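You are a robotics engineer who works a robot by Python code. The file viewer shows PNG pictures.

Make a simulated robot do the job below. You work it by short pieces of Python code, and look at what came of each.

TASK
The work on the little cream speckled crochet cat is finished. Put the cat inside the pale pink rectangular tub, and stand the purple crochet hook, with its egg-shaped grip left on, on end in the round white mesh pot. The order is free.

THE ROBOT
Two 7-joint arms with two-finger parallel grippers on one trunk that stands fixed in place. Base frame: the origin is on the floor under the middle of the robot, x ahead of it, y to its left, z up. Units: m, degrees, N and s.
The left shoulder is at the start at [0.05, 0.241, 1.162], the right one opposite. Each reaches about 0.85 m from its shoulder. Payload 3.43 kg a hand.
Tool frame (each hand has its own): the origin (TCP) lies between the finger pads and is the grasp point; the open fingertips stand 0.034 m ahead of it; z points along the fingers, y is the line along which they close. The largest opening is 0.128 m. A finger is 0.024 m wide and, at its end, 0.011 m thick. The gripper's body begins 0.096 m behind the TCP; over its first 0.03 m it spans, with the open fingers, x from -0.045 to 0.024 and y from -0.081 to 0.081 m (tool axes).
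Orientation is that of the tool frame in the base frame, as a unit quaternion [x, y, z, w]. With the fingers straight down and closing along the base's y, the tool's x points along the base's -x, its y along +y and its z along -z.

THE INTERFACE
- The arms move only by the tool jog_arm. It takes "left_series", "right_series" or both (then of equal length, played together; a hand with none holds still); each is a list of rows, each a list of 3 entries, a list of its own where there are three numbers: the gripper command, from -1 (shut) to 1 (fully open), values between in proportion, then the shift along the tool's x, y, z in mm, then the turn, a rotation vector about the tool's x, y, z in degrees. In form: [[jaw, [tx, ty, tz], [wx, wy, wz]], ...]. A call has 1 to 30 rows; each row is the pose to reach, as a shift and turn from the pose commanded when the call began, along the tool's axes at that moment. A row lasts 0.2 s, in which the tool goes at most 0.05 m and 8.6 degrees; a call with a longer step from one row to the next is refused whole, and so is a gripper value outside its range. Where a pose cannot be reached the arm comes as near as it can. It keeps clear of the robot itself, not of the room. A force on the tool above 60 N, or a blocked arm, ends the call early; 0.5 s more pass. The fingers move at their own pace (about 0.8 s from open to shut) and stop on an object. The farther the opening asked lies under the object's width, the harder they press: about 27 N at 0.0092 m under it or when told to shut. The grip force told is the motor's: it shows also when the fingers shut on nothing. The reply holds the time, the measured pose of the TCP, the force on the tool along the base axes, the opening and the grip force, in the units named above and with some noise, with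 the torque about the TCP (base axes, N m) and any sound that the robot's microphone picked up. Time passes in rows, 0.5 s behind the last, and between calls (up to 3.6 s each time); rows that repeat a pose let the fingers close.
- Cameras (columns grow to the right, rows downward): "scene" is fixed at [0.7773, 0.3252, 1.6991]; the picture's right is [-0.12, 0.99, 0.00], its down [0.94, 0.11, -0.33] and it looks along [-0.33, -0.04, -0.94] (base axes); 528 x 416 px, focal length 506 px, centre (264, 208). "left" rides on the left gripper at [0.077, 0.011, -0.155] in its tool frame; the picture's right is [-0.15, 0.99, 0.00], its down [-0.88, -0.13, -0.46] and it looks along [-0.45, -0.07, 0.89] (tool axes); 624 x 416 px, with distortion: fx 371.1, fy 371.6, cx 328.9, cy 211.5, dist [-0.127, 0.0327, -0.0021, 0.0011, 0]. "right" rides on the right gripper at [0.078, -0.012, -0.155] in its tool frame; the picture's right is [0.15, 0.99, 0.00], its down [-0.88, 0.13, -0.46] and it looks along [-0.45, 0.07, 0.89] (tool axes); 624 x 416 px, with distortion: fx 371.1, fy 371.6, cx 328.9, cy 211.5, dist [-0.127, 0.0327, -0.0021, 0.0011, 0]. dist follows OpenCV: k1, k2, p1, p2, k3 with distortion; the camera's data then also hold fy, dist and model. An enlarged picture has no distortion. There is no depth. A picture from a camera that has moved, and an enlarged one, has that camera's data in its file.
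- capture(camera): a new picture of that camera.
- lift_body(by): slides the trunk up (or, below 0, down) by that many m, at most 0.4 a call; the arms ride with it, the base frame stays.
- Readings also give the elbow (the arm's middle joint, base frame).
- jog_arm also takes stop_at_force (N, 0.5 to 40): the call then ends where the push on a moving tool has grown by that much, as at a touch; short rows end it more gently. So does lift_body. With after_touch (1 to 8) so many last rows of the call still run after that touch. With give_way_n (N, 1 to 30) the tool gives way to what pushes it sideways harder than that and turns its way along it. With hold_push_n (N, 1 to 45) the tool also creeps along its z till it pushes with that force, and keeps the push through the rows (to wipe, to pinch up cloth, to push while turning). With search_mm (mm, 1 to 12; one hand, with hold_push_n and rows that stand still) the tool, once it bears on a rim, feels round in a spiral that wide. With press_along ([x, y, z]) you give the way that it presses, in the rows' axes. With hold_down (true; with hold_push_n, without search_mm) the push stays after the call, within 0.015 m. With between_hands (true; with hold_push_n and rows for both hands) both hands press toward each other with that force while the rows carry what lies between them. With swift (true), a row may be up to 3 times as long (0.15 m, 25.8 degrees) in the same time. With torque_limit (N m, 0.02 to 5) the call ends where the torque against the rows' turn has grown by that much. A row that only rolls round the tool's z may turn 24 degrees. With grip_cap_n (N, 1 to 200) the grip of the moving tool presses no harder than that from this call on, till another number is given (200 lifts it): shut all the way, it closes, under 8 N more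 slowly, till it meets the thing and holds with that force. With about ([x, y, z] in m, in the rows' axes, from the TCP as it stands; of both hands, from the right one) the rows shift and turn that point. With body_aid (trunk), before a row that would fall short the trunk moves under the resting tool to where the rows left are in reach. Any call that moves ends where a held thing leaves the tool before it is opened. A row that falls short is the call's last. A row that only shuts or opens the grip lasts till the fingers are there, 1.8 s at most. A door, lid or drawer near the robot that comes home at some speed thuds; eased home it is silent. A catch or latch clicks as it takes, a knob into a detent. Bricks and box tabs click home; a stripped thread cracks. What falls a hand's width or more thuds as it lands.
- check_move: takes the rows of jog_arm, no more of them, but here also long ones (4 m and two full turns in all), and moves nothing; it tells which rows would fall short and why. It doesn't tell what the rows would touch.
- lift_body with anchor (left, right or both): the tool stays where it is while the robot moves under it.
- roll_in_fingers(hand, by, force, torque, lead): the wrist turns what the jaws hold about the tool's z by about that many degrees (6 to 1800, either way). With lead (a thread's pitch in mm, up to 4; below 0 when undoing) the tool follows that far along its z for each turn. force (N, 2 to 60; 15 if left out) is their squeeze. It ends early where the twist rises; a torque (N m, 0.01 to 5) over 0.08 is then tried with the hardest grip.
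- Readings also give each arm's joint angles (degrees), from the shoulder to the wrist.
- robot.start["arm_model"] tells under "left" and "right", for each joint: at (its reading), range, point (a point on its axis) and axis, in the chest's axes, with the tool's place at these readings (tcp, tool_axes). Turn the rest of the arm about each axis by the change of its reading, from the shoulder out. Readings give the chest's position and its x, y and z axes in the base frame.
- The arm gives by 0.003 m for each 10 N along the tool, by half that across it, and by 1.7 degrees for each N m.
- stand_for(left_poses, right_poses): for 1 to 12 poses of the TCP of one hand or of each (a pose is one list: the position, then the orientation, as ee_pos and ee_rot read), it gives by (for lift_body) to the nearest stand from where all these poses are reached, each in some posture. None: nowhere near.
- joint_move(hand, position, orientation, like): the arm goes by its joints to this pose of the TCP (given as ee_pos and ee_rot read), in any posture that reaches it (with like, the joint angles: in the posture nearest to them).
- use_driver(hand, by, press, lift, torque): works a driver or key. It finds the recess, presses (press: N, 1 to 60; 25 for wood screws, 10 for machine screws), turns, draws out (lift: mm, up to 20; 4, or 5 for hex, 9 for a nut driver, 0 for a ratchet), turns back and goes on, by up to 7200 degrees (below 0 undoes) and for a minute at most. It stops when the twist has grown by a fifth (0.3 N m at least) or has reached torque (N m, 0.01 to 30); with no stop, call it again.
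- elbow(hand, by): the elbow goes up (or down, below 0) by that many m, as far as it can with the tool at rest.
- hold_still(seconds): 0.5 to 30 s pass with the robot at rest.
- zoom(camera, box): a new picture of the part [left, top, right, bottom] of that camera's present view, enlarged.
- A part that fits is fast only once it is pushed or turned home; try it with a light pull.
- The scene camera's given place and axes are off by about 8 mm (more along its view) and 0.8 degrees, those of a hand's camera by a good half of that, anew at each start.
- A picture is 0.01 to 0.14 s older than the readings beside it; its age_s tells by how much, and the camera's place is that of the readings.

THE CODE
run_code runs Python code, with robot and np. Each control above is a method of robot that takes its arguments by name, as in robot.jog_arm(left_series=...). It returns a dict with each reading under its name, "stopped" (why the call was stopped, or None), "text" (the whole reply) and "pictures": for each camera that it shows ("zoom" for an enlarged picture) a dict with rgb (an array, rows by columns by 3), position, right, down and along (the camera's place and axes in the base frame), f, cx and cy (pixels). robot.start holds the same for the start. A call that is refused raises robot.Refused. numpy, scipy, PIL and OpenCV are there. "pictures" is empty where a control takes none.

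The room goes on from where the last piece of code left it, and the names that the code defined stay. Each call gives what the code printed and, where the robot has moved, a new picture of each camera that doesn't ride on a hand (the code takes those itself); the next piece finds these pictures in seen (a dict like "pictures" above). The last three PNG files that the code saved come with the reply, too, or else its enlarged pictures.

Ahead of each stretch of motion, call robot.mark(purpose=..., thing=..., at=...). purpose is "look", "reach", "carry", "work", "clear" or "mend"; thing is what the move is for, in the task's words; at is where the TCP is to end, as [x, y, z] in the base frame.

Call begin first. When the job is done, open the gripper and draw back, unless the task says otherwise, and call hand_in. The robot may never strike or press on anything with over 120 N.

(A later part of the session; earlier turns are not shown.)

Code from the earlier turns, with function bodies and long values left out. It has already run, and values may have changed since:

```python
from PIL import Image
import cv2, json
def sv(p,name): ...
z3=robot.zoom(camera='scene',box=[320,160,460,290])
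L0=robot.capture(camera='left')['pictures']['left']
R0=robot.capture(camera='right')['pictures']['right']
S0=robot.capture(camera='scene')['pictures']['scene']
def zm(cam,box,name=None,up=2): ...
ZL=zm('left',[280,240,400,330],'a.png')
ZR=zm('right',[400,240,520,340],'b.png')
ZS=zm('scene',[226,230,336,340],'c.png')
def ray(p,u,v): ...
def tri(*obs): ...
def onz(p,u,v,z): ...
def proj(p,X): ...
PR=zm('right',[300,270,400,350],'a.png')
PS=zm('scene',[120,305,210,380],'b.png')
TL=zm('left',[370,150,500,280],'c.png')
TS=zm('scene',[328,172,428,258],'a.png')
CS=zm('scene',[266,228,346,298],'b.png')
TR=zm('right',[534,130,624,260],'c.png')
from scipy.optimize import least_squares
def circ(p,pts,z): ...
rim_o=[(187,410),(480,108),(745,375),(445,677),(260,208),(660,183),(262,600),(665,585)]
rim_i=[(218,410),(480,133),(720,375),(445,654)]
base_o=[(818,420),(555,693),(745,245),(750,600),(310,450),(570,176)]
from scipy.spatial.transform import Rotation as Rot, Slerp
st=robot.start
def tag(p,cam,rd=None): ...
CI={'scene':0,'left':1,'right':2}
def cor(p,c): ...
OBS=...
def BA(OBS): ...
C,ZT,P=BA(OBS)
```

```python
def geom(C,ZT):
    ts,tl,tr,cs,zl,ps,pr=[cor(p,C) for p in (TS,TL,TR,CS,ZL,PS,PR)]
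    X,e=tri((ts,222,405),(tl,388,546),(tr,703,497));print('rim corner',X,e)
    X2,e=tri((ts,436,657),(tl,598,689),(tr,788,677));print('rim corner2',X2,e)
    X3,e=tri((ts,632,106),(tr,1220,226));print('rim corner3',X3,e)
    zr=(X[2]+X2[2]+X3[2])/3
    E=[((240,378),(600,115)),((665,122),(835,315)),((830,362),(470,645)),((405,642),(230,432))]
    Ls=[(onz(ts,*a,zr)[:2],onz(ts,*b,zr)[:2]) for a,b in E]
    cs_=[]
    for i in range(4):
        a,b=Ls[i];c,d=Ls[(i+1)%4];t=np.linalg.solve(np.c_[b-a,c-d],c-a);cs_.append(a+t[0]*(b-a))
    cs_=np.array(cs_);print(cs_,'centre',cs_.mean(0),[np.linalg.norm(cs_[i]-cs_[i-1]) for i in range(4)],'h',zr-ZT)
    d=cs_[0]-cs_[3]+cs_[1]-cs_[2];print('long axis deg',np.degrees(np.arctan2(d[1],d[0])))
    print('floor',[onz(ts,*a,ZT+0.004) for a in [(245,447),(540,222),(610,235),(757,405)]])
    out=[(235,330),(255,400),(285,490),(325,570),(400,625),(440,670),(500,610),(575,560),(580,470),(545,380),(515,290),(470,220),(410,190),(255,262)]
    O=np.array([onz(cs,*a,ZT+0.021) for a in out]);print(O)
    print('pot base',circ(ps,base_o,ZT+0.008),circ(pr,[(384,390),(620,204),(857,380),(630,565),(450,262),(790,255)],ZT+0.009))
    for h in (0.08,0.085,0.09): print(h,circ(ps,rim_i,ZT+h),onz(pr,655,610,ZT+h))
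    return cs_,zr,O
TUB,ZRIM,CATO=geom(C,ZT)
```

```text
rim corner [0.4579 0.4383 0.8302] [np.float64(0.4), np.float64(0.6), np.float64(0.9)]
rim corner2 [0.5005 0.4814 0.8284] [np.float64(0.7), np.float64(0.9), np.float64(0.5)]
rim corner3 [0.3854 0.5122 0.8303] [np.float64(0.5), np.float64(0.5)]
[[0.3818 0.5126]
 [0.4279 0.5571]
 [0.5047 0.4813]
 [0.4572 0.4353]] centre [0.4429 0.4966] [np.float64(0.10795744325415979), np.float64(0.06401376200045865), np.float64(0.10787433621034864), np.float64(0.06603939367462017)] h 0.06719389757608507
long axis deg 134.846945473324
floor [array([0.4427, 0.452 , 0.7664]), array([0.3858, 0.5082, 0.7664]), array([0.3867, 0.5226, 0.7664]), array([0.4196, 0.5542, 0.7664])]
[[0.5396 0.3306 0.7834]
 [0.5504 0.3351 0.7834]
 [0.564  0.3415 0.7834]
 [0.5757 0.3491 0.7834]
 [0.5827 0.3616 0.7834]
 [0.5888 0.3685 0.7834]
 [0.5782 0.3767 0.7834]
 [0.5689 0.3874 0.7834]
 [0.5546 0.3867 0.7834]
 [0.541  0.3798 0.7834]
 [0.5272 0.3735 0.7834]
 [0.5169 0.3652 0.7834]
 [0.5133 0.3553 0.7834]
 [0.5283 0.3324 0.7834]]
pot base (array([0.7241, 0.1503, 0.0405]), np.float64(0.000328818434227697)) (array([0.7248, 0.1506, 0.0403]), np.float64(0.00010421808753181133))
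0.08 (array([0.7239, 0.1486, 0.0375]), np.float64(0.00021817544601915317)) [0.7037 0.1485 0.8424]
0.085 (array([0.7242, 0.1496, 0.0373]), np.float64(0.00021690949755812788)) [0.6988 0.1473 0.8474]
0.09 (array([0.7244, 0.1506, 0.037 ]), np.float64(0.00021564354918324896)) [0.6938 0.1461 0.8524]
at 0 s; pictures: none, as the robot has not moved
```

```python
def Rdown(yaz):
    a=np.radians(yaz);y=np.array([np.cos(a),np.sin(a),0]);z=np.array([0,0,-1.]);return Rot.from_matrix(np.c_[np.cross(y,z),y,z])
def jaw(w): return float(np.clip(w/0.064-1,-1,1))
CMD={'p':np.array(st['left_ee_pos']),'R':Rot.from_quat(st['left_ee_rot']),'w':0.128}
def rows_of(poses):
    Ri=CMD['R'].inv()
    return [[jaw(w),(Ri.apply(p-CMD['p'])*1000).tolist(),np.degrees((Ri*R).as_rotvec()).tolist()] for p,R,w in poses]
def ease(t): return 0.35*t+0.65*(3*t*t-2*t**3)
def bez(pts,s):
    pts=[np.array(p,float) for p in pts]
    while len(pts)>1: pts=[a+(b-a)*s for a,b in zip(pts,pts[1:])]
    return pts[0]
def path(p,R=None,w=None,via=(),rot=(0,1),ms=0.04,ma=7.8,nmin=2):
    R=CMD['R'] if R is None else R; w=CMD['w'] if w is None else w
    sl=Slerp([0,1],Rot.concatenate([CMD['R'],R]))
    for n in range(nmin,31):
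        out=[]
        for i in range(1,n+1):
            t=i/n;s=ease(t);sr=ease(np.clip((t-rot[0])/(rot[1]-rot[0]),0,1))
            out.append((bez([CMD['p'],*via,p],s),sl(min(1,sr)),CMD['w']+(w-CMD['w'])*min(1,1.5*t)))
        a=[(CMD['p'],CMD['R'],0)]+out
        if all(np.linalg.norm(x[0]-y[0])<=ms and np.degrees((x[1].inv()*y[1]).magnitude())<=ma for x,y in zip(a,a[1:])): return out
    raise Exception('too long')
def show(r):
    print('stopped',r['stopped'],'| pos',r['left_ee_pos'],'rot',r['left_ee_rot'],'F',r['left_wrist_force'],'w',r['left_width'],'g',r['left_grasp_force'],'q',r['left_joint angles'])
    for l in r['text'].split('\n'):
        if not l.startswith(('left_','right_','chest','trunk','time')): print('  ',l)
def run(poses,**kw):
    global LAST
    r=robot.jog_arm(left_series=rows_of(poses),**kw);LAST=r
    p,R,w=poses[-1]
    if r['stopped']: CMD.update(p=np.array(r['left_ee_pos']),R=Rot.from_quat(r['left_ee_rot']),w=w)
    else: CMD.update(p=np.array(p),R=R,w=w)
    show(r);return r
pl=path([0.551,0.360,0.885],Rdown(31),0.098,via=[[0.52,0.36,1.02]])
print(len(pl),robot.check_move(left_series=rows_of(pl))['text'])
hd=P['tip']-P['butt'];hd/=np.linalg.norm(hd);haz=np.degrees(np.arctan2(hd[1],hd[0]));print(hd,haz,np.degrees(np.arcsin(hd[2])))
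Rh=Rdown(haz+90)*Rot.from_euler('y',-36,degrees=True);print(Rh.as_matrix())
Rp=Rdown(-45+180+90)*Rot.from_euler('y',45,degrees=True);print(Rp.as_matrix(),Rp.apply(Rh.inv().apply(hd)))
ps_=[[0.551,0.360,0.805,*Rdown(31).as_quat()],[0.443,0.497,0.81,*Rdown(135).as_quat()],[*(P['egg']-Rh.apply([0,0,0.023])),*Rh.as_quat()],[*(np.array([0.7245,0.1505,0.866])-Rp.apply([0,0,0.023])),*Rp.as_quat()],[*(np.array([0.7245,0.1505,0.99])-Rp.apply([0,0,0.023])),*Rp.as_quat()]]
print(robot.stand_for(left_poses=[[float(x) for x in p] for p in ps_])['text'])
print(robot.check_move(left_series=rows_of([(np.array(p[:3]),Rot.from_quat(p[3:]),0.1) for p in ps_]))['text'])
```

```text
12 every row is in reach
[ 0.4806  0.8634 -0.1534] 60.89572284666814 -8.822183691178413
[[-0.3935 -0.8737  0.2859]
 [-0.7069  0.4864  0.5136]
 [-0.5878  0.     -0.809 ]]
[[ 0.5    -0.7071  0.5   ]
 [-0.5    -0.7071 -0.5   ]
 [ 0.7071  0.     -0.7071]] [-0.0022  0.0022 -1.    ]
by: -0.1
left hand would fall short: row 1, 2, 3, 4, 5 (row 1: joint 1, 2 at its end (1 is at the shoulder); short by 0.031 m and 5.0 degrees; another posture of the arm reaches the last pose; with body_aid the robot looks for a place from which the rows are in reach)
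at 0 s; pictures: scene
```

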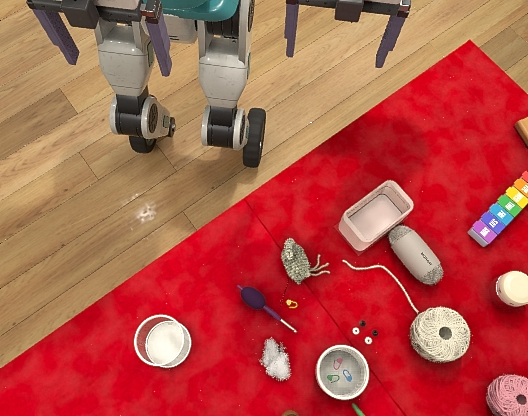

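```python
eg=P['egg']-Rh.apply([0,0,0.023]);pp=np.array([0.7245,0.1505,0.866])-Rp.apply([0,0,0.023])
seq=[([0.551,0.360,0.885],Rdown(31)),([0.551,0.360,0.80],Rdown(31)),([0.551,0.360,0.90],Rdown(31)),([0.443,0.497,0.90],Rdown(135)),([0.443,0.497,0.805],Rdown(135)),([0.443,0.497,0.90],Rdown(135)),(eg-Rh.apply([0,0,0.08]),Rh),(eg,Rh),(eg+[0,0,0.1],Rh),(pp+[0,0,0.12],Rp),(pp,Rp)]
for dz in (0,0.1,0.15,0.2):
    t=robot.check_move(left_series=rows_of([(np.array(p)+[0,0,dz],R,0.1) for p,R in seq]))['text'];print(dz,t)
```

```text
0 left hand would fall short: row 2, 3, 7, 8, 9, 10, 11 (row 2: joint 1, 2 at its end (1 is at the shoulder); short by 0.054 m and 0.0 degrees; another posture of the arm reaches the last pose; with body_aid the robot looks for a place from which the rows are in reach)
0.1 left hand would fall short: row 7, 8, 9, 10, 11 (row 7: joint 1, 2 at its end (1 is at the shoulder); short by 0.062 m and 8.0 degrees; another posture of the arm reaches the last pose; with body_aid the robot looks for a place from which the rows are in reach)
0.15 left hand would fall short: row 7, 8, 9, 10, 11 (row 7: joint 1, 2 at its end (1 is at the shoulder); short by 0.053 m and 7.0 degrees; another posture of the arm reaches the last pose; with body_aid the robot looks for a place from which the rows are in reach)
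0.2 left hand would fall short: row 7, 8, 9, 10, 11 (row 7: joint 1, 2 at its end (1 is at the shoulder); short by 0.051 m and 7.0 degrees; another posture of the arm reaches the last pose; with body_aid the robot looks for a place from which the rows are in reach)
at 0 s; pictures: scene
```

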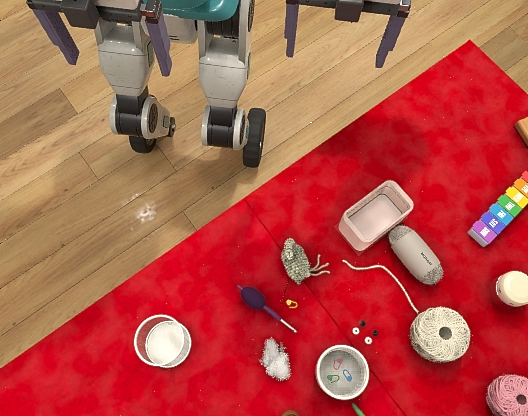

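```python
AM=st['arm_model']['left'];q0=np.array(AM['at']);RG=np.array(AM['range'])
def fk(q,cz=1.1616):
    R=np.eye(3);t=np.zeros(3);pts=[]
    for i in range(7):
        a=np.array(AM['axis'][i]);a=a/np.linalg.norm(a);p=np.array(AM['point'][i]);pts.append(R@p+t+[0,0,cz])
        Ri=Rot.from_rotvec(a*np.radians(q[i]-q0[i])).as_matrix()
        t=R@(p-Ri@p)+t;R=R@Ri
    return R@np.array(AM['tcp'])+t+[0,0,cz],R@np.array(AM['tool_axes']).T,pts
def ik(p,R,qi,cz=1.1616,wq=1e-5):
    def f(q):
        a,b,_=fk(q,cz);return np.r_[a-p,0.3*Rot.from_matrix(b@R.as_matrix().T).as_rotvec(),wq*(q-qi)]
    s=least_squares(f,np.clip(qi,RG[:,0]+3,RG[:,1]-3),bounds=(RG[:,0]+2,RG[:,1]-2),x_scale=30);return s.x,np.linalg.norm(s.fun[:6])
hov=np.array([0.551,0.360,0.925])
rng=np.random.default_rng(0);sols=[]
for k in range(40):
    q,e=ik(hov,Rdown(31),rng.uniform(RG[:,0],RG[:,1]))
    if e<0.002: sols.append(q)
for q in sorted(sols,key=lambda q:np.abs(q-q0).max()): print(np.round(q),np.round(fk(q)[2][3],2))
```

```text
[  65.   42.  -45.   73.   63. -109.  -40.] [0.27 0.44 1.07]
[  61.   38.  -36.   73.   56. -113.  -43.] [0.28 0.42 1.05]
[  61.   38.  -36.   73.   56. -113.  -43.] [0.28 0.42 1.05]
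[  61.   38.  -36.   73.   56. -113.  -43.] [0.28 0.42 1.05]
[ 85.  49. -82.  73.  85. -93. -35.] [0.27 0.46 1.14]
[-61. 141.  37.  73. 124. -67. -42.] [0.28 0.42 1.27]
[-64. 139.  43.  73. 119. -70. -41.] [0.28 0.43 1.26]
[107. -18. 119.  73.  66.  73.  74.] [0.34 0.16 1.24]
[107. -18. 119.  73.  67.  74.  74.] [0.34 0.16 1.24]
[-59. 145.  29.  73. -49.  64. 135.] [0.28 0.41 1.28]
[-59. 144.  31.  73. -51.  64. 135.] [0.28 0.41 1.28]
[ 119.   38. -145.   73.  -55.   66.  137.] [0.28 0.42 1.27]
[ 119.   38. -145.   73.  -55.   66.  137.] [0.28 0.42 1.27]
[-64. 139.  43.  73. -61.  70. 139.] [0.27 0.43 1.26]
[-64. 139.  43.  73. -61.  70. 139.] [0.27 0.43 1.26]
[-64. 139.  43.  73. -61.  70. 140.] [0.27 0.43 1.25]
[ 80. -21.  73.  73. 103. 100.  72.] [0.34 0.15 1.12]
[ 72. -18.  59.  73. 115. 108.  75.] [0.34 0.16 1.08]
[ 101.  -21.  109.   73. -105.  -79. -108.] [0.34 0.15 1.21]
[  61.   38.  -36.   73. -124.  113.  137.] [0.28 0.42 1.05]
[  61.   38.  -36.   73. -124.  113.  137.] [0.28 0.42 1.05]
[ 119.   -7.  145.   73. -140.  -60.  -95.] [0.33 0.21 1.3 ]
at 0 s; pictures: none, as the robot has not moved
```

```python
qh,e=ik(hov,Rdown(31),np.array([88,49,-88,73,88,-90,-35.]));print(qh,e)
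for s in np.linspace(0,1,11):
    a,b,pts=fk(q0+(qh-q0)*s);print(np.round(a,3),np.round(b[:,2],2),np.round(pts[3],2))
q=qh;cur=(hov,Rdown(31))
for p,R in seq:
    sl=Slerp([0,1],Rot.concatenate([cur[1],R]));em=0
    for s in np.linspace(0.125,1,8):
        q,e=ik(cur[0]+(np.array(p)-cur[0])*s,sl(s),q);em=max(em,e)
    cur=(np.array(p),R);print(np.round(p,3),np.round(q),round(em,4),np.round(fk(q)[2][3],2))
```

```text
[ 88.5281  49.0428 -87.6555  72.7426  88.7059 -90.8883 -35.3324] 4.202580404497161e-08
[0.284 0.376 1.071] [ 0.  0. -1.] [0.02 0.52 1.29]
[0.308 0.393 1.061] [ 0.05 -0.1  -0.99] [0.02 0.54 1.25]
[0.332 0.406 1.044] [ 0.08 -0.19 -0.98] [0.03 0.55 1.22]
[0.357 0.413 1.022] [ 0.09 -0.26 -0.96] [0.05 0.55 1.19]
[0.383 0.413 0.998] [ 0.09 -0.31 -0.95] [0.07 0.55 1.16]
[0.411 0.406 0.974] [ 0.07 -0.33 -0.94] [0.1  0.55 1.14]
[0.438 0.394 0.952] [ 0.05 -0.33 -0.94] [0.14 0.54 1.13]
[0.466 0.381 0.934] [ 0.02 -0.3  -0.95] [0.17 0.52 1.12]
[0.494 0.369 0.922] [-0.01 -0.23 -0.97] [0.21 0.51 1.13]
[0.522 0.361 0.918] [-0.01 -0.13 -0.99] [0.24 0.49 1.14]
[0.551 0.36  0.925] [-0. -0. -1.] [0.27 0.46 1.16]
[0.551 0.36  0.885] [ 85.  49. -89.  72.  87. -86. -36.] 0.0 [0.27 0.46 1.14]
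[0.551 0.36  0.8  ] [ 76.  46. -91.  67.  85. -77. -37.] 0.0 [0.27 0.45 1.11]
[0.551 0.36  0.9  ] [ 86.  49. -88.  73.  88. -88. -35.] 0.0 [0.27 0.46 1.15]
[0.443 0.497 0.9  ] [ 84.  76. -88.  87.  89. -87.  56.] 0.0 [0.15 0.54 1.15]
[0.443 0.497 0.805] [ 75.  72. -92.  83.  87. -73.  56.] 0.0 [0.16 0.53 1.13]
[0.443 0.497 0.9  ] [ 84.  76. -88.  87.  89. -87.  56.] 0.0 [0.15 0.54 1.15]
[0.595 0.236 0.862] [ 82.  23. -97.  76.  53. -95. 117.] 0.0 [0.34 0.34 1.12]
[0.617 0.277 0.798] [ 76.  22. -99.  65.  49. -84. 113.] 0.0 [0.33 0.34 1.09]
[0.617 0.277 0.898] [ 85.  26. -96.  74.  54. -93. 110.] 0.0 [0.34 0.36 1.14]
[0.713 0.162 1.002] [ 76.  30. -58.  61.  83. -62. 157.] 0.0 [0.32 0.38 1.1 ]
[0.713 0.162 0.882] [ 65.  28. -59.  56.  83. -51. 149.] 0.0 [0.31 0.37 1.05]
at 0 s; pictures: none, as the robot has not moved
```

```python
robot.mark(purpose='reach',thing='crochet cat',at=[0.551,0.360,0.805])
r=robot.joint_move(hand='left',position=hov.tolist(),orientation=Rdown(31).as_quat().tolist(),like=qh.tolist());show(r);LAST=r
CMD.update(p=hov.copy(),R=Rdown(31))
L1=tag(robot.capture(camera='left')['pictures']['left'],'left',r);sv(L1,'a.png')
u,v=proj(L1,[0.551,0.362,0.78]);print(u,v)
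Z1=tag(zm('left',[int(u-120),int(v-100),int(u+120),int(v+60)],'b.png'),'left',r)
```

```text
stopped None | pos [0.5509, 0.3605, 0.9255] rot [0.491, 0.871, -0.001, 0.0] F [0.2, 1.2, 0.2] w 0.1281 g 0.0 q [86.1, 49.0, -83.8, 72.9, 86.6, -92.4, -35.1]
329.9325957133786 126.3704788385594
at 3 s; pictures: scene, a.png, b.png
```

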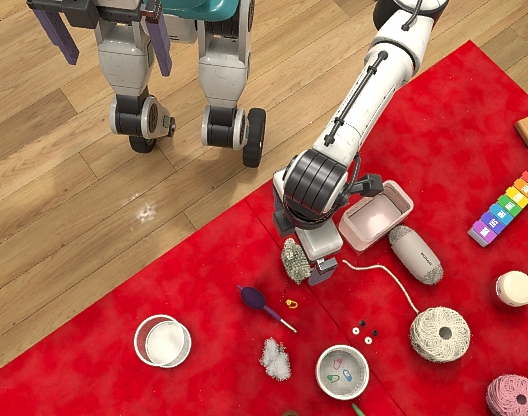

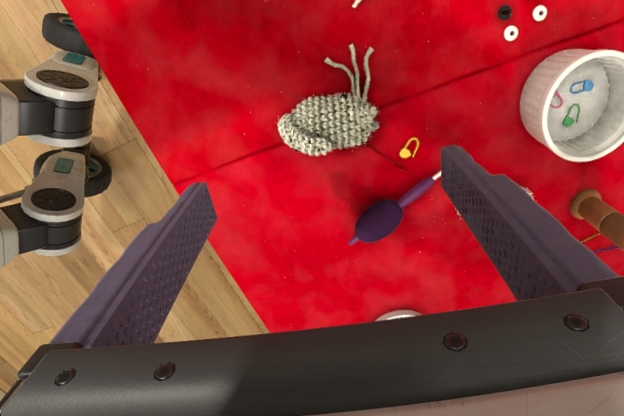

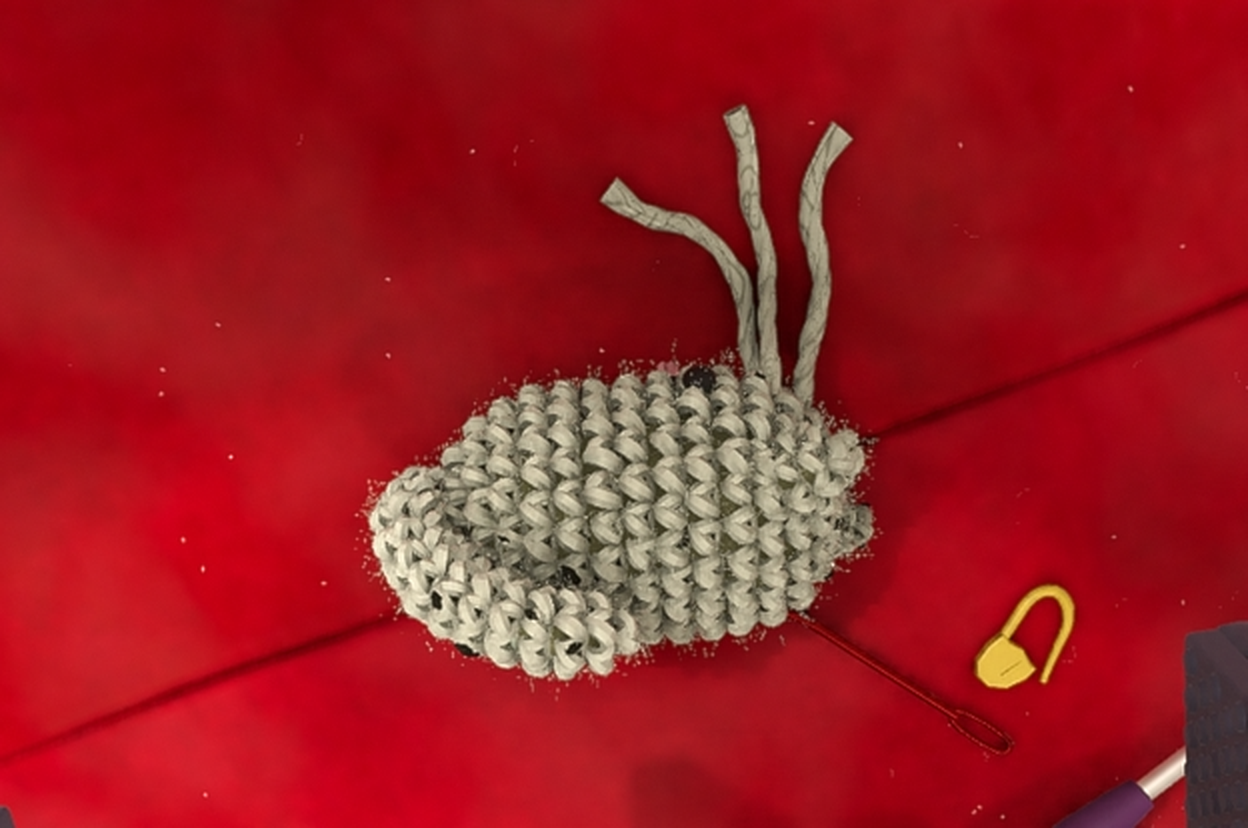

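```python
OBS['needle'][1].append((Z1,1010,749));OBS['marker'][1].append((Z1,1004,662))
OBS['wh1'][1].append((Z1,608,189));OBS['wh2'][1].append((Z1,735,109));OBS['wh3'][1].append((Z1,843,130))
OBS['eye'][1].append((Z1,699,378));OBS['ear'][1].append((Z1,850,455))
C,ZT,P=BA(OBS)
TUB,ZRIM,CATO=geom(C,ZT)
from scipy import ndimage as ni
def catmask(p,seed,k=15):
    a=np.asarray(p['rgb']).astype(float);m=(a[...,1]>0.62*a[...,0])&(a[...,1]>a[...,2])
    m=ni.binary_fill_holes(ni.binary_closing(m,iterations=1))
    m=cv2.morphologyEx(m.astype(np.uint8),cv2.MORPH_OPEN,cv2.getStructuringElement(cv2.MORPH_ELLIPSE,(k,k)))
    l,_=ni.label(m);return l==l[seed[1]//2,seed[0]//2]
mk=[(ZL,catmask(ZL,(680,330),21)),(CS,catmask(CS,(420,400),21)),(Z1,catmask(Z1,(650,500),23))]
mk[2][1][:180]=False;mk[1][1][:,293:]=False
a=np.radians(31);ua=np.array([np.cos(a),np.sin(a),0]);va=np.array([-np.sin(a),np.cos(a),0])
g=np.mgrid[-50:51,-35:36,0:60].reshape(3,-1).T/1000
V=np.array([0.551,0.360,ZT])+g[:,:1]*ua+g[:,1:2]*va+g[:,2:]*[0,0,1]
ok=np.ones(len(V),bool)
for p,m in mk:
    uv=np.round(proj(cor(p,C),V)/2).astype(int);ok&=m[np.clip(uv[1],0,m.shape[0]-1),np.clip(uv[0],0,m.shape[1]-1)]
H=ok.reshape(101,71,60);G=g[ok]*1000
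for z in range(0,58,4):
    s=G[np.abs(G[:,2]-z)<0.5]
    if len(s): print(z,'u',s[:,0].min(),s[:,0].max(),'v',s[:,1].min(),s[:,1].max(),' v at umin',s[s[:,0]<=s[:,0].min()+1][:,1].mean().round(),' v at umax',s[s[:,0]>=s[:,0].max()-1][:,1].mean().round())
top=(H*np.arange(60)).max(2).T[::-1]*4;side=H.sum(1).T[::-1]*5
Image.fromarray(np.vstack([top,side]).clip(0,255).astype(np.uint8)).resize((707,917),Image.NEAREST).save('a.png')
ZH1=tag(zm('left',[330,140,480,255],'b.png'),'left',LAST)
ZF=tag(zm('scene',[20,0,100,75],'c.png'),'scene')
```

```text
zt 0.7552907577187026 c [[  0.6223   0.5427   9.6861   0.5232  -0.1696   0.9889]
 [  0.8616   1.3276  -3.6215  -0.0666  -0.124    0.1233]
 [-10.1593   1.7317   8.9413  -0.2385  -0.5414   0.2004]]
needle [0.6376 0.3462 0.7563] [[1.0, 0.0], [-1.0, 0.0], [0.0, -0.0], [-1.0, 0.0]]
marker [0.6283 0.3605 0.7573] [[1.0, 1.0], [3.0, -0.0], [-0.0, -0.0], [-1.0, 3.0]]
butt [0.6148 0.2629 0.7779] [[-0.0, -1.0], [-0.0, 2.0], [-0.0, -0.0]]
egg [0.6319 0.2936 0.7721] [[0.0, -1.0], [-1.0, 2.0], [0.0, -1.0]]
neck [0.6632 0.3505 0.7631] [[-0.0, 0.0], [-1.0, 0.0], [2.0, -0.0]]
tip [0.6799 0.3802 0.7573] [[-1.0, 0.0], [1.0, -0.0]]
wh1 [0.5296 0.4078 0.7568] [[-1.0, -0.0], [1.0, -0.0], [-1.0, 0.0], [0.0, 1.0], [-0.0, -0.0]]
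wh2 [0.5442 0.4268 0.7569] [[0.0, -1.0], [1.0, -2.0], [-1.0, 0.0], [-0.0, 1.0], [1.0, 0.0]]
wh3 [0.5615 0.4309 0.7568] [[-1.0, 1.0], [0.0, 0.0], [-1.0, -1.0], [-0.0, -0.0], [0.0, -1.0]]
yarn [0.5351 0.4537 0.7568] [[-0.0, 0.0], [-1.0, 0.0], [-0.0, 0.0], [1.0, -1.0]]
c1 [0.4683 0.4306 0.7559] [[-0.0, -0.0], [1.0, -0.0], [-1.0, -0.0]]
c2 [0.5209 0.4833 0.7557] [[-0.0, -0.0], [0.0, 1.0]]
d1 [0.3971 0.4538 0.7555] [[1.0, 0.0], [-0.0, -1.0], [-1.0, 0.0]]
d2 [0.6855 0.1729 0.7554] [[0.0, 0.0], [-0.0, -0.0]]
d3 [0.6944 0.2185 0.7553] [[0.0, -0.0], [-0.0, 0.0]]
d4 [0.6945 0.0859 0.7554] [[-0.0, 0.0], [0.0, -1.0]]
d5 [0.7767 0.0806 0.7554] [[-0.0, 0.0], [0.0, -0.0]]
d6 [0.7352 0.2178 0.7552] [[0.0, -0.0], [-0.0, 0.0]]
d7 [0.7816 0.2151 0.7553] [[-1.0, 0.0], [1.0, -0.0]]
eye [0.5537 0.3886 0.7758] [[-0.0, 0.0], [0.0, 0.0], [-0.0, -0.0]]
ear [0.579  0.3899 0.7893] [[-3.0, 2.0], [-2.0, -1.0], [2.0, -6.0]]
tailtip [0.556  0.3501 0.8014] [[6.0, -0.0], [-5.0, -1.0]]
rim corner [0.4635 0.4436 0.8242] [np.float64(0.4), np.float64(0.5), np.float64(0.8)]
rim corner2 [0.5065 0.4873 0.8225] [np.float64(0.6), np.float64(0.8), np.float64(0.5)]
rim corner3 [0.39   0.5181 0.8242] [np.float64(0.5), np.float64(0.5)]
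[[0.3865 0.5185]
 [0.4328 0.5636]
 [0.5106 0.4872]
 [0.4629 0.4406]] centre [0.4482 0.5025] [np.float64(0.10907267718445388), np.float64(0.06465007514892493), np.float64(0.10903906802739519), np.float64(0.06670397395312665)] h 0.06834548473538749
long axis deg 134.9745934145076
floor [array([0.4483, 0.4577, 0.7593]), array([0.3907, 0.5144, 0.7593]), array([0.3916, 0.529 , 0.7593]), array([0.4246, 0.5611, 0.7593])]
[[0.5465 0.3351 0.7763]
 [0.5573 0.3397 0.7763]
 [0.5711 0.3462 0.7763]
 [0.5828 0.3539 0.7763]
 [0.5899 0.3666 0.7763]
 [0.596  0.3736 0.7763]
 [0.5853 0.3819 0.7763]
 [0.5758 0.3927 0.7763]
 [0.5614 0.3919 0.7763]
 [0.5477 0.3849 0.7763]
 [0.5338 0.3785 0.7763]
 [0.5234 0.3701 0.7763]
 [0.5198 0.36   0.7763]
 [0.535  0.3369 0.7763]]
pot base (array([0.7335, 0.1533, 0.041 ]), np.float64(0.00031884138112772686)) (array([0.7344, 0.1536, 0.0408]), np.float64(0.00010862266931907505))
0.08 (array([0.7329, 0.151 , 0.0379]), np.float64(0.00022238564717920462)) [0.7138 0.1516 0.8353]
0.085 (array([0.7331, 0.152 , 0.0377]), np.float64(0.0002211126832855001)) [0.7088 0.1504 0.8403]
0.09 (array([0.7334, 0.153 , 0.0375]), np.float64(0.00021983971944402464)) [0.7038 0.1492 0.8453]
0 u -28.0 42.0 v -19.0 20.0  v at umin 1.0  v at umax -7.0
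4 u -31.0 43.0 v -20.0 21.0  v at umin 3.0  v at umax -8.0
8 u -33.0 43.0 v -20.0 23.0  v at umin 5.0  v at umax -8.0
12 u -35.0 43.0 v -21.0 24.0  v at umin 7.0  v at umax -7.0
16 u -37.0 42.0 v -21.0 24.0  v at umin 8.0  v at umax -6.0
20 u -39.0 41.0 v -21.0 24.0  v at umin 9.0  v at umax -4.0
24 u -40.0 40.0 v -21.0 24.0  v at umin 8.0  v at umax 3.0
28 u -39.0 40.0 v -20.0 23.0  v at umin 6.0  v at umax 7.0
32 u -39.0 40.0 v -19.0 22.0  v at umin 6.0  v at umax 9.0
36 u -38.0 38.0 v -18.0 21.0  v at umin 6.0  v at umax 11.0
40 u -37.0 34.0 v -16.0 21.0  v at umin 6.0  v at umax 12.0
44 u -36.0 32.0 v -15.0 20.0  v at umin 5.0  v at umax 14.0
48 u -35.0 29.0 v -14.0 19.0  v at umin 4.0  v at umax 15.0
52 u -34.0 26.0 v -12.0 18.0  v at umin 4.0  v at umax 17.0
56 u -33.0 21.0 v -10.0 18.0  v at umin 4.0  v at umax 16.0
at 3 s; pictures: a.png, b.png, c.png
```

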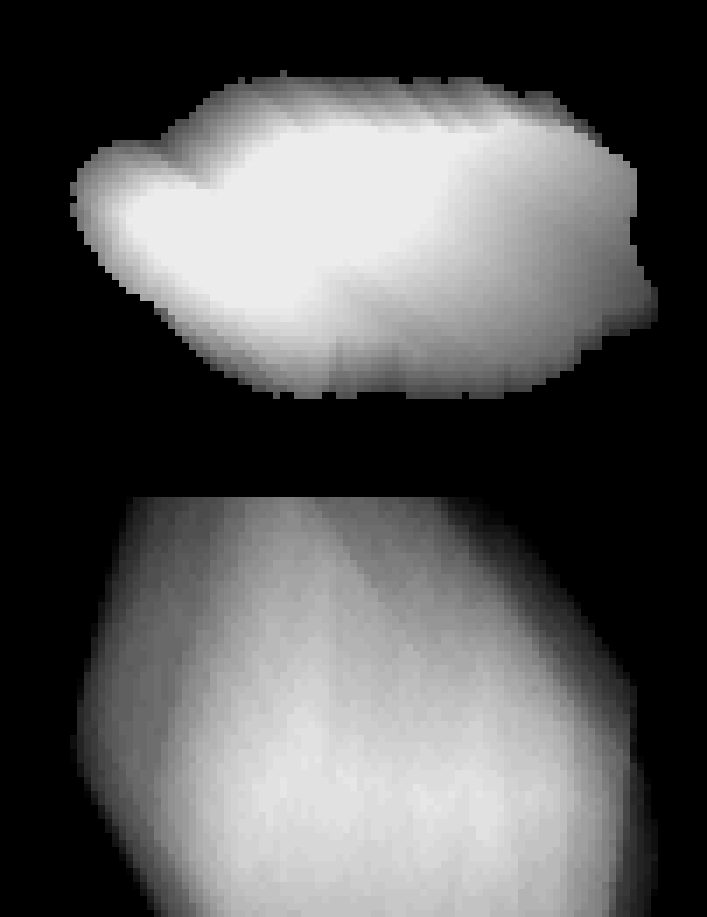

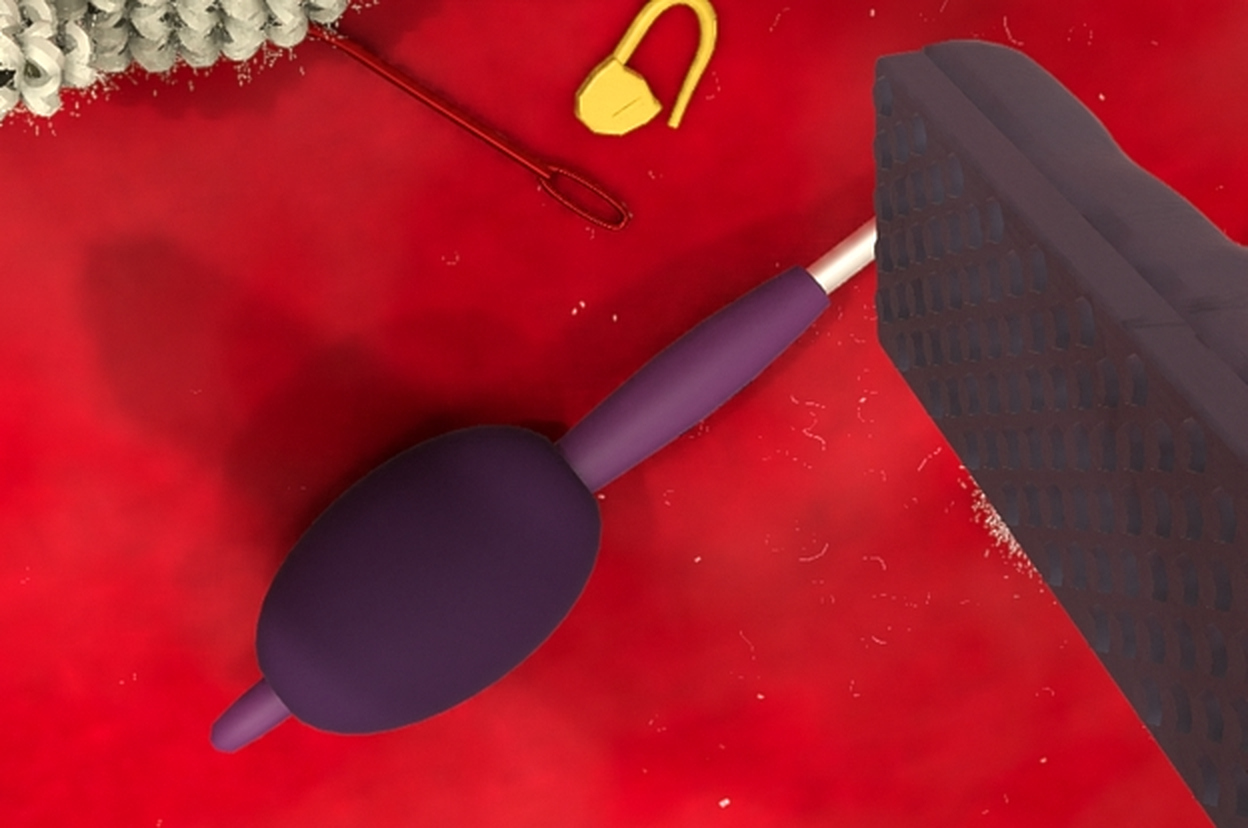

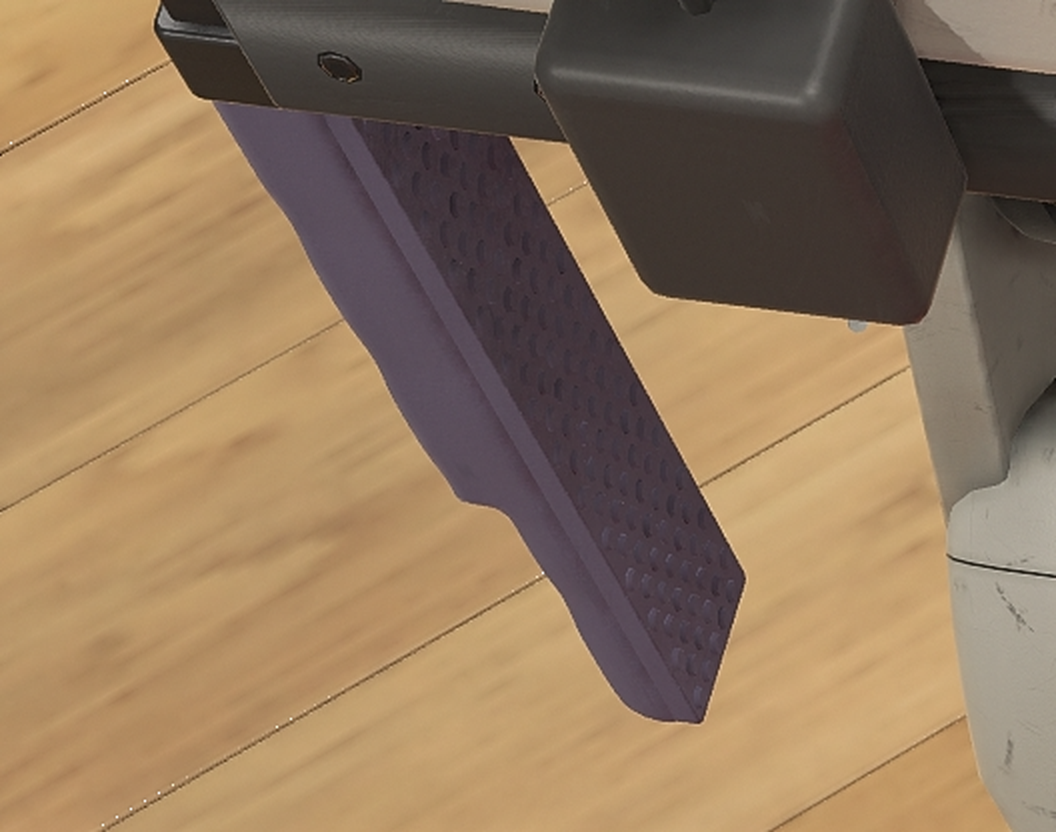

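```python
OBS['butt'][1].append((ZH1,222,740));OBS['egg'][1].append((ZH1,429,579));OBS['neck'][1].append((ZH1,815,282))
OBS['d8']=(0,[(ZH1,724,803),(ZS,180,773),(ZR,275,434)])
C,ZT,P=BA(OBS)
zf=cor(ZF,C)
def onx(p,u,v,x):
    o,d=ray(p,u,v);return o+d*(x-o[0])/d[0]
for a in [(703,722),(355,118),(660,720),(625,705),(600,670),(565,600),(505,513),(462,497),(420,440),(375,360),(290,215),(215,102)]: print(a,onx(zf,*a,0.3677+0.012))
print('expected tip',proj(zf,[0.3677+0.012,0.0612-0.064,1.1063-0.034]),proj(zf,[0.3677-0.012,0.0612-0.064,1.1063-0.034]))
Rt=Rot.from_quat(LAST['left_ee_rot']);pt=np.array(LAST['left_ee_pos'])
for c_ in (C,C*0): print('hand tip',[proj(cor(ZH1,c_),pt+Rt.apply([sx*0.012,0.064,0.034])) for sx in (1,-1)])
ZF1=tag(zm('left',[130,160,260,260],'a.png'),'left',LAST)
for c_ in (C,C*0): print('hand tip',[proj(cor(ZF1,c_),pt+Rt.apply([sx*0.012,-0.064,0.034])) for sx in (1,-1)])
ts,tl,tr=[cor(p,C) for p in (TS,TL,TR)]
tc=TUB.mean(0);a=np.radians(135);tu=np.array([np.cos(a),np.sin(a)]);tv=np.array([np.sin(a),-np.cos(a)])
def tuv(X): return np.round([(X[:2]-tc)@tu*1000,(X[:2]-tc)@tv*1000],1)
for h in (0.035,0.04,0.045): print('step',h,[tuv(onz(ts,*a,ZT+h)) for a in [(400,285),(740,243)]],[tuv(onz(tl,*a,ZT+h)) for a in [(700,517),(450,592)]],[tuv(onz(tr,*a,ZT+h)) for a in [(950,513),(1192,280)]])
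for h in (0.002,0.004,0.006): print('floor',h,[tuv(onz(ts,*a,ZT+h)) for a in [(450,278),(690,315)]],[tuv(onz(tl,*a,ZT+h)) for a in [(640,445),(460,522)]])
```

```text
zt 0.7534492831262503 c [[  1.4408   0.3723  10.3579   0.5765  -0.1891   0.996 ]
 [  1.4353   1.9466  -3.6333  -0.1016  -0.1061   0.1385]
 [-10.2784   1.6043   9.4383  -0.2425  -0.527    0.1829]]
needle [0.6384 0.3468 0.7545] [[1.0, 1.0], [-1.0, 0.0], [0.0, -0.0], [-1.0, -1.0]]
marker [0.6291 0.3613 0.7555] [[1.0, 1.0], [2.0, 0.0], [-0.0, -0.0], [-2.0, 3.0]]
butt [0.6156 0.2634 0.7761] [[1.0, -1.0], [-0.0, 2.0], [-0.0, -0.0], [-0.0, 0.0]]
egg [0.6329 0.2943 0.77  ] [[2.0, -2.0], [-1.0, 2.0], [1.0, 1.0], [-1.0, 1.0]]
neck [0.6635 0.351  0.7617] [[-2.0, -1.0], [-1.0, -1.0], [1.0, -3.0], [3.0, -0.0]]
tip [0.6807 0.3811 0.7555] [[-1.0, 0.0], [1.0, -0.0]]
wh1 [0.53   0.4087 0.755 ] [[-1.0, -0.0], [1.0, -0.0], [-1.0, 0.0], [0.0, 0.0], [0.0, -0.0]]
wh2 [0.5447 0.4278 0.7551] [[0.0, -1.0], [1.0, -2.0], [-1.0, -0.0], [-0.0, 1.0], [1.0, 0.0]]
wh3 [0.5621 0.4319 0.755 ] [[-1.0, 1.0], [0.0, 0.0], [-1.0, -1.0], [-0.0, 0.0], [0.0, -1.0]]
yarn [0.5356 0.4548 0.755 ] [[-0.0, -0.0], [-1.0, 0.0], [0.0, 0.0], [1.0, -1.0]]
c1 [0.4686 0.4316 0.7541] [[-0.0, -0.0], [1.0, -0.0], [-1.0, -0.0]]
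c2 [0.5214 0.4844 0.7539] [[-0.0, -0.0], [0.0, 0.0]]
d1 [0.3972 0.4549 0.7537] [[1.0, 0.0], [-0.0, -1.0], [-1.0, -0.0]]
d2 [0.6864 0.1732 0.7535] [[0.0, 0.0], [-0.0, -0.0]]
d3 [0.6954 0.2189 0.7535] [[0.0, -0.0], [-0.0, 0.0]]
d4 [0.6955 0.086  0.7536] [[-0.0, 0.0], [0.0, -1.0]]
d5 [0.7779 0.0807 0.7535] [[-0.0, 0.0], [0.0, -0.0]]
d6 [0.7363 0.2182 0.7534] [[0.0, -0.0], [-0.0, 0.0]]
d7 [0.7828 0.2156 0.7534] [[-1.0, 0.0], [1.0, -0.0]]
eye [0.5542 0.3894 0.7741] [[-0.0, 0.0], [0.0, 0.0], [-0.0, -0.0]]
ear [0.5797 0.3907 0.7876] [[-3.0, 2.0], [-2.0, -1.0], [2.0, -6.0]]
tailtip [0.5565 0.3508 0.7997] [[6.0, -0.0], [-5.0, -1.0]]
d8 [0.6969 0.2697 0.7533] [[-0.0, 1.0], [1.0, 0.0], [1.0, -0.0]]
(703, 722) [ 0.3797 -0.0015  1.0757]
(355, 118) [ 0.3797 -0.0016  1.1902]
(660, 720) [ 0.3797 -0.0076  1.0749]
(625, 705) [ 0.3797 -0.0114  1.0775]
(600, 670) [ 0.3797 -0.012   1.085 ]
(565, 600) [ 0.3797 -0.0111  1.1   ]
(505, 513) [ 0.3797 -0.0122  1.1175]
(462, 497) [ 0.3797 -0.0168  1.1198]
(420, 440) [ 0.3797 -0.0179  1.1306]
(375, 360) [ 0.3797 -0.0174  1.1457]
(290, 215) [ 0.3797 -0.017   1.1715]
(215, 102) [ 0.3797 -0.0178  1.1901]
expected tip [702.3759 735.9238] [748.5727 584.5873]
hand tip [array([866.4462,  22.4501]), array([869.8201, 313.8224])]
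hand tip [array([909.5214,  20.7087]), array([910.0911, 318.2055])]
hand tip [array([760.1528, 135.3718]), array([856.6414, 438.7278])]
hand tip [array([769.6014, 133.3498]), array([866.454 , 442.8195])]
step 0.035 [array([  5.1, -33.5]), array([65.8,  0.9])] [array([-16.5,  39.7]), array([-64.3,   8. ])] [array([ 6.3, 41.7]), array([66.8, 12.5])]
step 0.04 [array([  3.1, -32.7]), array([63.5,  1.5])] [array([-15.2,  36.4]), array([-62.5,   5.1])] [array([ 3.9, 36.7]), array([63.7,  7.8])]
step 0.045 [array([  1.1, -32. ]), array([61.2,  2.1])] [array([-14. ,  33.1]), array([-60.8,   2.1])] [array([ 1.5, 31.7]), array([60.7,  3.1])]
floor 0.002 [array([ 27.5, -33.5]), array([61.9,  2.6])] [array([-18.9,  36. ]), array([-59.8,  16. ])]
floor 0.004 [array([ 26.7, -33.2]), array([61.1,  2.9])] [array([-18.4,  34.8]), array([-59.2,  14.9])]
floor 0.006 [array([ 25.8, -32.9]), array([60.2,  3.1])] [array([-18. ,  33.6]), array([-58.5,  13.8])]
at 3 s; pictures: a.png
```

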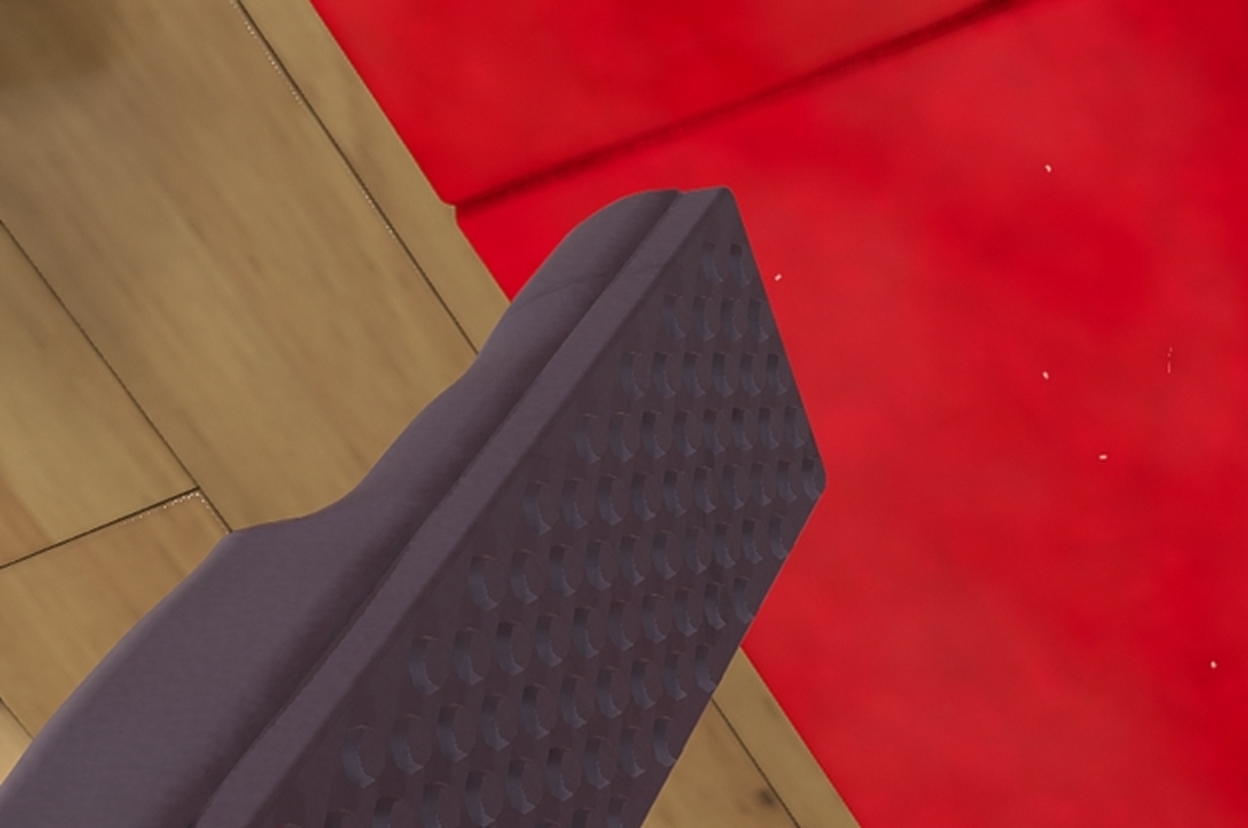

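```python
R1=LAST
FT=[(ZH1,R1,'left',1,1,876,55,3),(ZH1,R1,'left',-1,1,880,345,3),(ZF1,R1,'left',1,-1,731,184,3),(ZF1,R1,'left',-1,-1,828,484,3),
    (ZF,st,'right',-1,-1,703,724,3),(ZF,st,'right',1,-1,746,578,3)]
def BA(OBS,verbose=False):
    names=list(OBS);X0=[tri(*OBS[n][1])[0] for n in names]
    def f(x,pr=False):
        c=x[:18];zt=x[18];r=[];fx,fy,fz=x[-3:]
        r+=[(fx-0.012)/0.0005,(fy-0.064)/0.0005,(fz-0.034)/0.001]
        for i,(sp,sr) in enumerate([(0.006,0.6),(0.003,0.35),(0.003,0.35)]):
            r+=list(c[6*i:6*i+3]/sp)+list(c[6*i+3:6*i+6]/np.radians(sr))
        cache={}
        for j,n in enumerate(names):
            X=x[19+3*j:22+3*j];h,ob=OBS[n]
            if h is not None: r.append((X[2]-zt-h)/0.0005)
            for p,u,v in ob:
                if id(p) not in cache: cache[id(p)]=cor(p,c)
                r+=list((proj(cache[id(p)],X)-[u,v])/(3.0 if h is not None else 6.0))
        for p,rd,h,sx,sy,u,v,s in FT:
            X=np.array(rd[h+'_ee_pos'])+Rot.from_quat(rd[h+'_ee_rot']).apply([sx*fx,sy*(fy-0.064+rd[h+'_width']/2),fz])
            e=proj(cor(p,c),X)-[u,v];r+=list(e/s)
            if pr: print('ft',e.round())
        return np.array(r)
    s=least_squares(f,np.r_[np.zeros(18),0.752,np.ravel(X0),0.012,0.064,0.034],x_scale=0.005)
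    c=s.x[:18];P={n:s.x[19+3*j:22+3*j] for j,n in enumerate(names)}
    f(s.x,True)
    print('zt',s.x[18],'finger',s.x[-3:],'\n',c.reshape(3,6)*[1000,1000,1000,57.3,57.3,57.3])
    for n in names: print(n,P[n],max(np.abs(proj(cor(p,c),P[n])-[u,v]).max().round() for p,u,v in OBS[n][1]))
    return c,s.x[18],P
C,ZT,P=BA(OBS)
TUB,ZRIM,CATO=geom(C,ZT)
def hull():
    V=np.array([0.551,0.360,ZT])+g[:,:1]*ua+g[:,1:2]*va+g[:,2:]*[0,0,1]
    ok=np.ones(len(V),bool)
    for p,m in mk:
        uv=np.round(proj(cor(p,C),V)/2).astype(int);ok&=m[np.clip(uv[1],0,m.shape[0]-1),np.clip(uv[0],0,m.shape[1]-1)]
    G=g[ok]*1000
    for z in range(4,44,4):
        s=G[np.abs(G[:,2]-z)<0.5]
        if len(s): print(z,'u',s[:,0].min(),s[:,0].max(),'v',s[:,1].min(),s[:,1].max(),' v at umin',s[s[:,0]<=s[:,0].min()+1][:,1].mean().round(),' v at umax',s[s[:,0]>=s[:,0].max()-1][:,1].mean().round())
hull()
```

```text
ft [0. 1.]
ft [-1. -0.]
ft [-1. -1.]
ft [ 1. -1.]
ft [-1.  1.]
ft [ 1. -1.]
zt 0.7480409236806627 finger [0.0118 0.0643 0.0333] 
 [[ 4.1507  0.1997 12.2534  0.6017 -0.1735  0.9009]
 [ 2.8031  2.2521  0.1337 -0.2939 -0.1759  0.2489]
 [-8.4028  2.5534  9.4023 -0.0526 -0.4644  0.3523]]
needle [0.6397 0.3476 0.749 ] 1.0
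marker [0.6301 0.3621 0.7504] 3.0
butt [0.6165 0.2637 0.7705] 1.0
egg [0.6341 0.2948 0.7644] 2.0
neck [0.6651 0.3517 0.7561] 3.0
tip [0.6825 0.382  0.7499] 1.0
wh1 [0.5307 0.41   0.7496] 1.0
wh2 [0.5455 0.4293 0.7496] 2.0
wh3 [0.563  0.4334 0.7496] 1.0
yarn [0.5364 0.4564 0.7496] 1.0
c1 [0.4688 0.4333 0.7487] 2.0
c2 [0.522  0.4863 0.7485] 1.0
d1 [0.3969 0.4568 0.7483] 2.0
d2 [0.6879 0.1725 0.7481] 0.0
d3 [0.697  0.2185 0.7481] 1.0
d4 [0.6969 0.0845 0.7482] 1.0
d5 [0.78   0.079  0.7481] 1.0
d6 [0.7382 0.2177 0.748 ] 1.0
d7 [0.7851 0.2149 0.748 ] 1.0
eye [0.5549 0.3906 0.7686] 0.0
ear [0.5806 0.3917 0.7822] 5.0
tailtip [0.5572 0.3516 0.7943] 5.0
d8 [0.6985 0.2697 0.7479] 2.0
rim corner [0.4639 0.4461 0.8181] [np.float64(0.2), np.float64(0.5), np.float64(0.7)]
rim corner2 [0.5074 0.4901 0.8163] [np.float64(0.8), np.float64(1.0), np.float64(0.7)]
rim corner3 [0.3899 0.5216 0.818 ] [np.float64(0.6), np.float64(0.6)]
[[0.3864 0.5219]
 [0.4332 0.5675]
 [0.5117 0.4902]
 [0.4635 0.4431]] centre [0.4487 0.5057] [np.float64(0.11021692255473842), np.float64(0.06530129979656614), np.float64(0.110190403885963), np.float64(0.0673682266697349)] h 0.06941423422886084
long axis deg 134.89326449254952
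floor [array([0.4486, 0.4605, 0.752 ]), array([0.3905, 0.518 , 0.752 ]), array([0.3914, 0.5327, 0.752 ]), array([0.4248, 0.5651, 0.752 ])]
[[0.5477 0.3365 0.769 ]
 [0.5586 0.3411 0.769 ]
 [0.5725 0.3476 0.769 ]
 [0.5844 0.3555 0.769 ]
 [0.5915 0.3683 0.769 ]
 [0.5978 0.3754 0.769 ]
 [0.587  0.3837 0.769 ]
 [0.5774 0.3946 0.769 ]
 [0.5628 0.3939 0.769 ]
 [0.549  0.3868 0.769 ]
 [0.5349 0.3804 0.769 ]
 [0.5243 0.3719 0.769 ]
 [0.5207 0.3617 0.769 ]
 [0.5361 0.3383 0.769 ]]
pot base (array([0.7364, 0.1526, 0.0414]), np.float64(0.00031615654563899726)) (array([0.7374, 0.1529, 0.0413]), np.float64(8.590876604550046e-05))
0.08 (array([0.7357, 0.1501, 0.0383]), np.float64(0.0002292762199292489)) [0.7176 0.1513 0.828 ]
0.085 (array([0.736 , 0.1511, 0.0381]), np.float64(0.00022797839957893612)) [0.7126 0.1502 0.833 ]
0.09 (array([0.7362, 0.152 , 0.0379]), np.float64(0.00022668057937257763)) [0.7077 0.149  0.838 ]
4 u -29.0 45.0 v -19.0 23.0  v at umin 4.0  v at umax -7.0
8 u -31.0 46.0 v -20.0 24.0  v at umin 5.0  v at umax -7.0
12 u -33.0 45.0 v -20.0 25.0  v at umin 7.0  v at umax -7.0
16 u -35.0 45.0 v -21.0 25.0  v at umin 9.0  v at umax -6.0
20 u -37.0 44.0 v -20.0 25.0  v at umin 9.0  v at umax -4.0
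24 u -38.0 43.0 v -20.0 25.0  v at umin 9.0  v at umax 3.0
28 u -38.0 43.0 v -20.0 24.0  v at umin 8.0  v at umax 9.0
32 u -37.0 43.0 v -18.0 23.0  v at umin 6.0  v at umax 10.0
36 u -36.0 40.0 v -17.0 22.0  v at umin 6.0  v at umax 12.0
40 u -35.0 37.0 v -16.0 22.0  v at umin 5.0  v at umax 14.0
at 3 s; pictures: none, as the robot has not moved
```

```python
gp=np.array([0.5507,0.3667,0.800])
robot.mark(purpose='reach',thing='crochet cat',at=gp.tolist())
pl=path(gp,w=0.104,via=[[gp[0],gp[1],0.87]],ms=0.028)
pl+=[(gp,CMD['R'],0.0)]
r=run(pl,grip_cap_n=10)
R2=r
L2=tag(robot.capture(camera='left')['pictures']['left'],'left',r);sv(L2,'a.png')
Z2=tag(zm('left',[200,90,460,270],'b.png'),'left',r)
```

```text
stopped None | pos [0.5515, 0.3678, 0.801] rot [0.492, 0.871, 0.002, 0.001] F [0.0, 0.5, 0.6] w 0.0577 g 6.4 q [74.4, 46.6, -87.3, 67.0, 83.2, -77.7, -38.0]
   left joints allow a turn about the tool's z of: [130.0, -210.0]
at 9 s; pictures: scene, a.png, b.png
```

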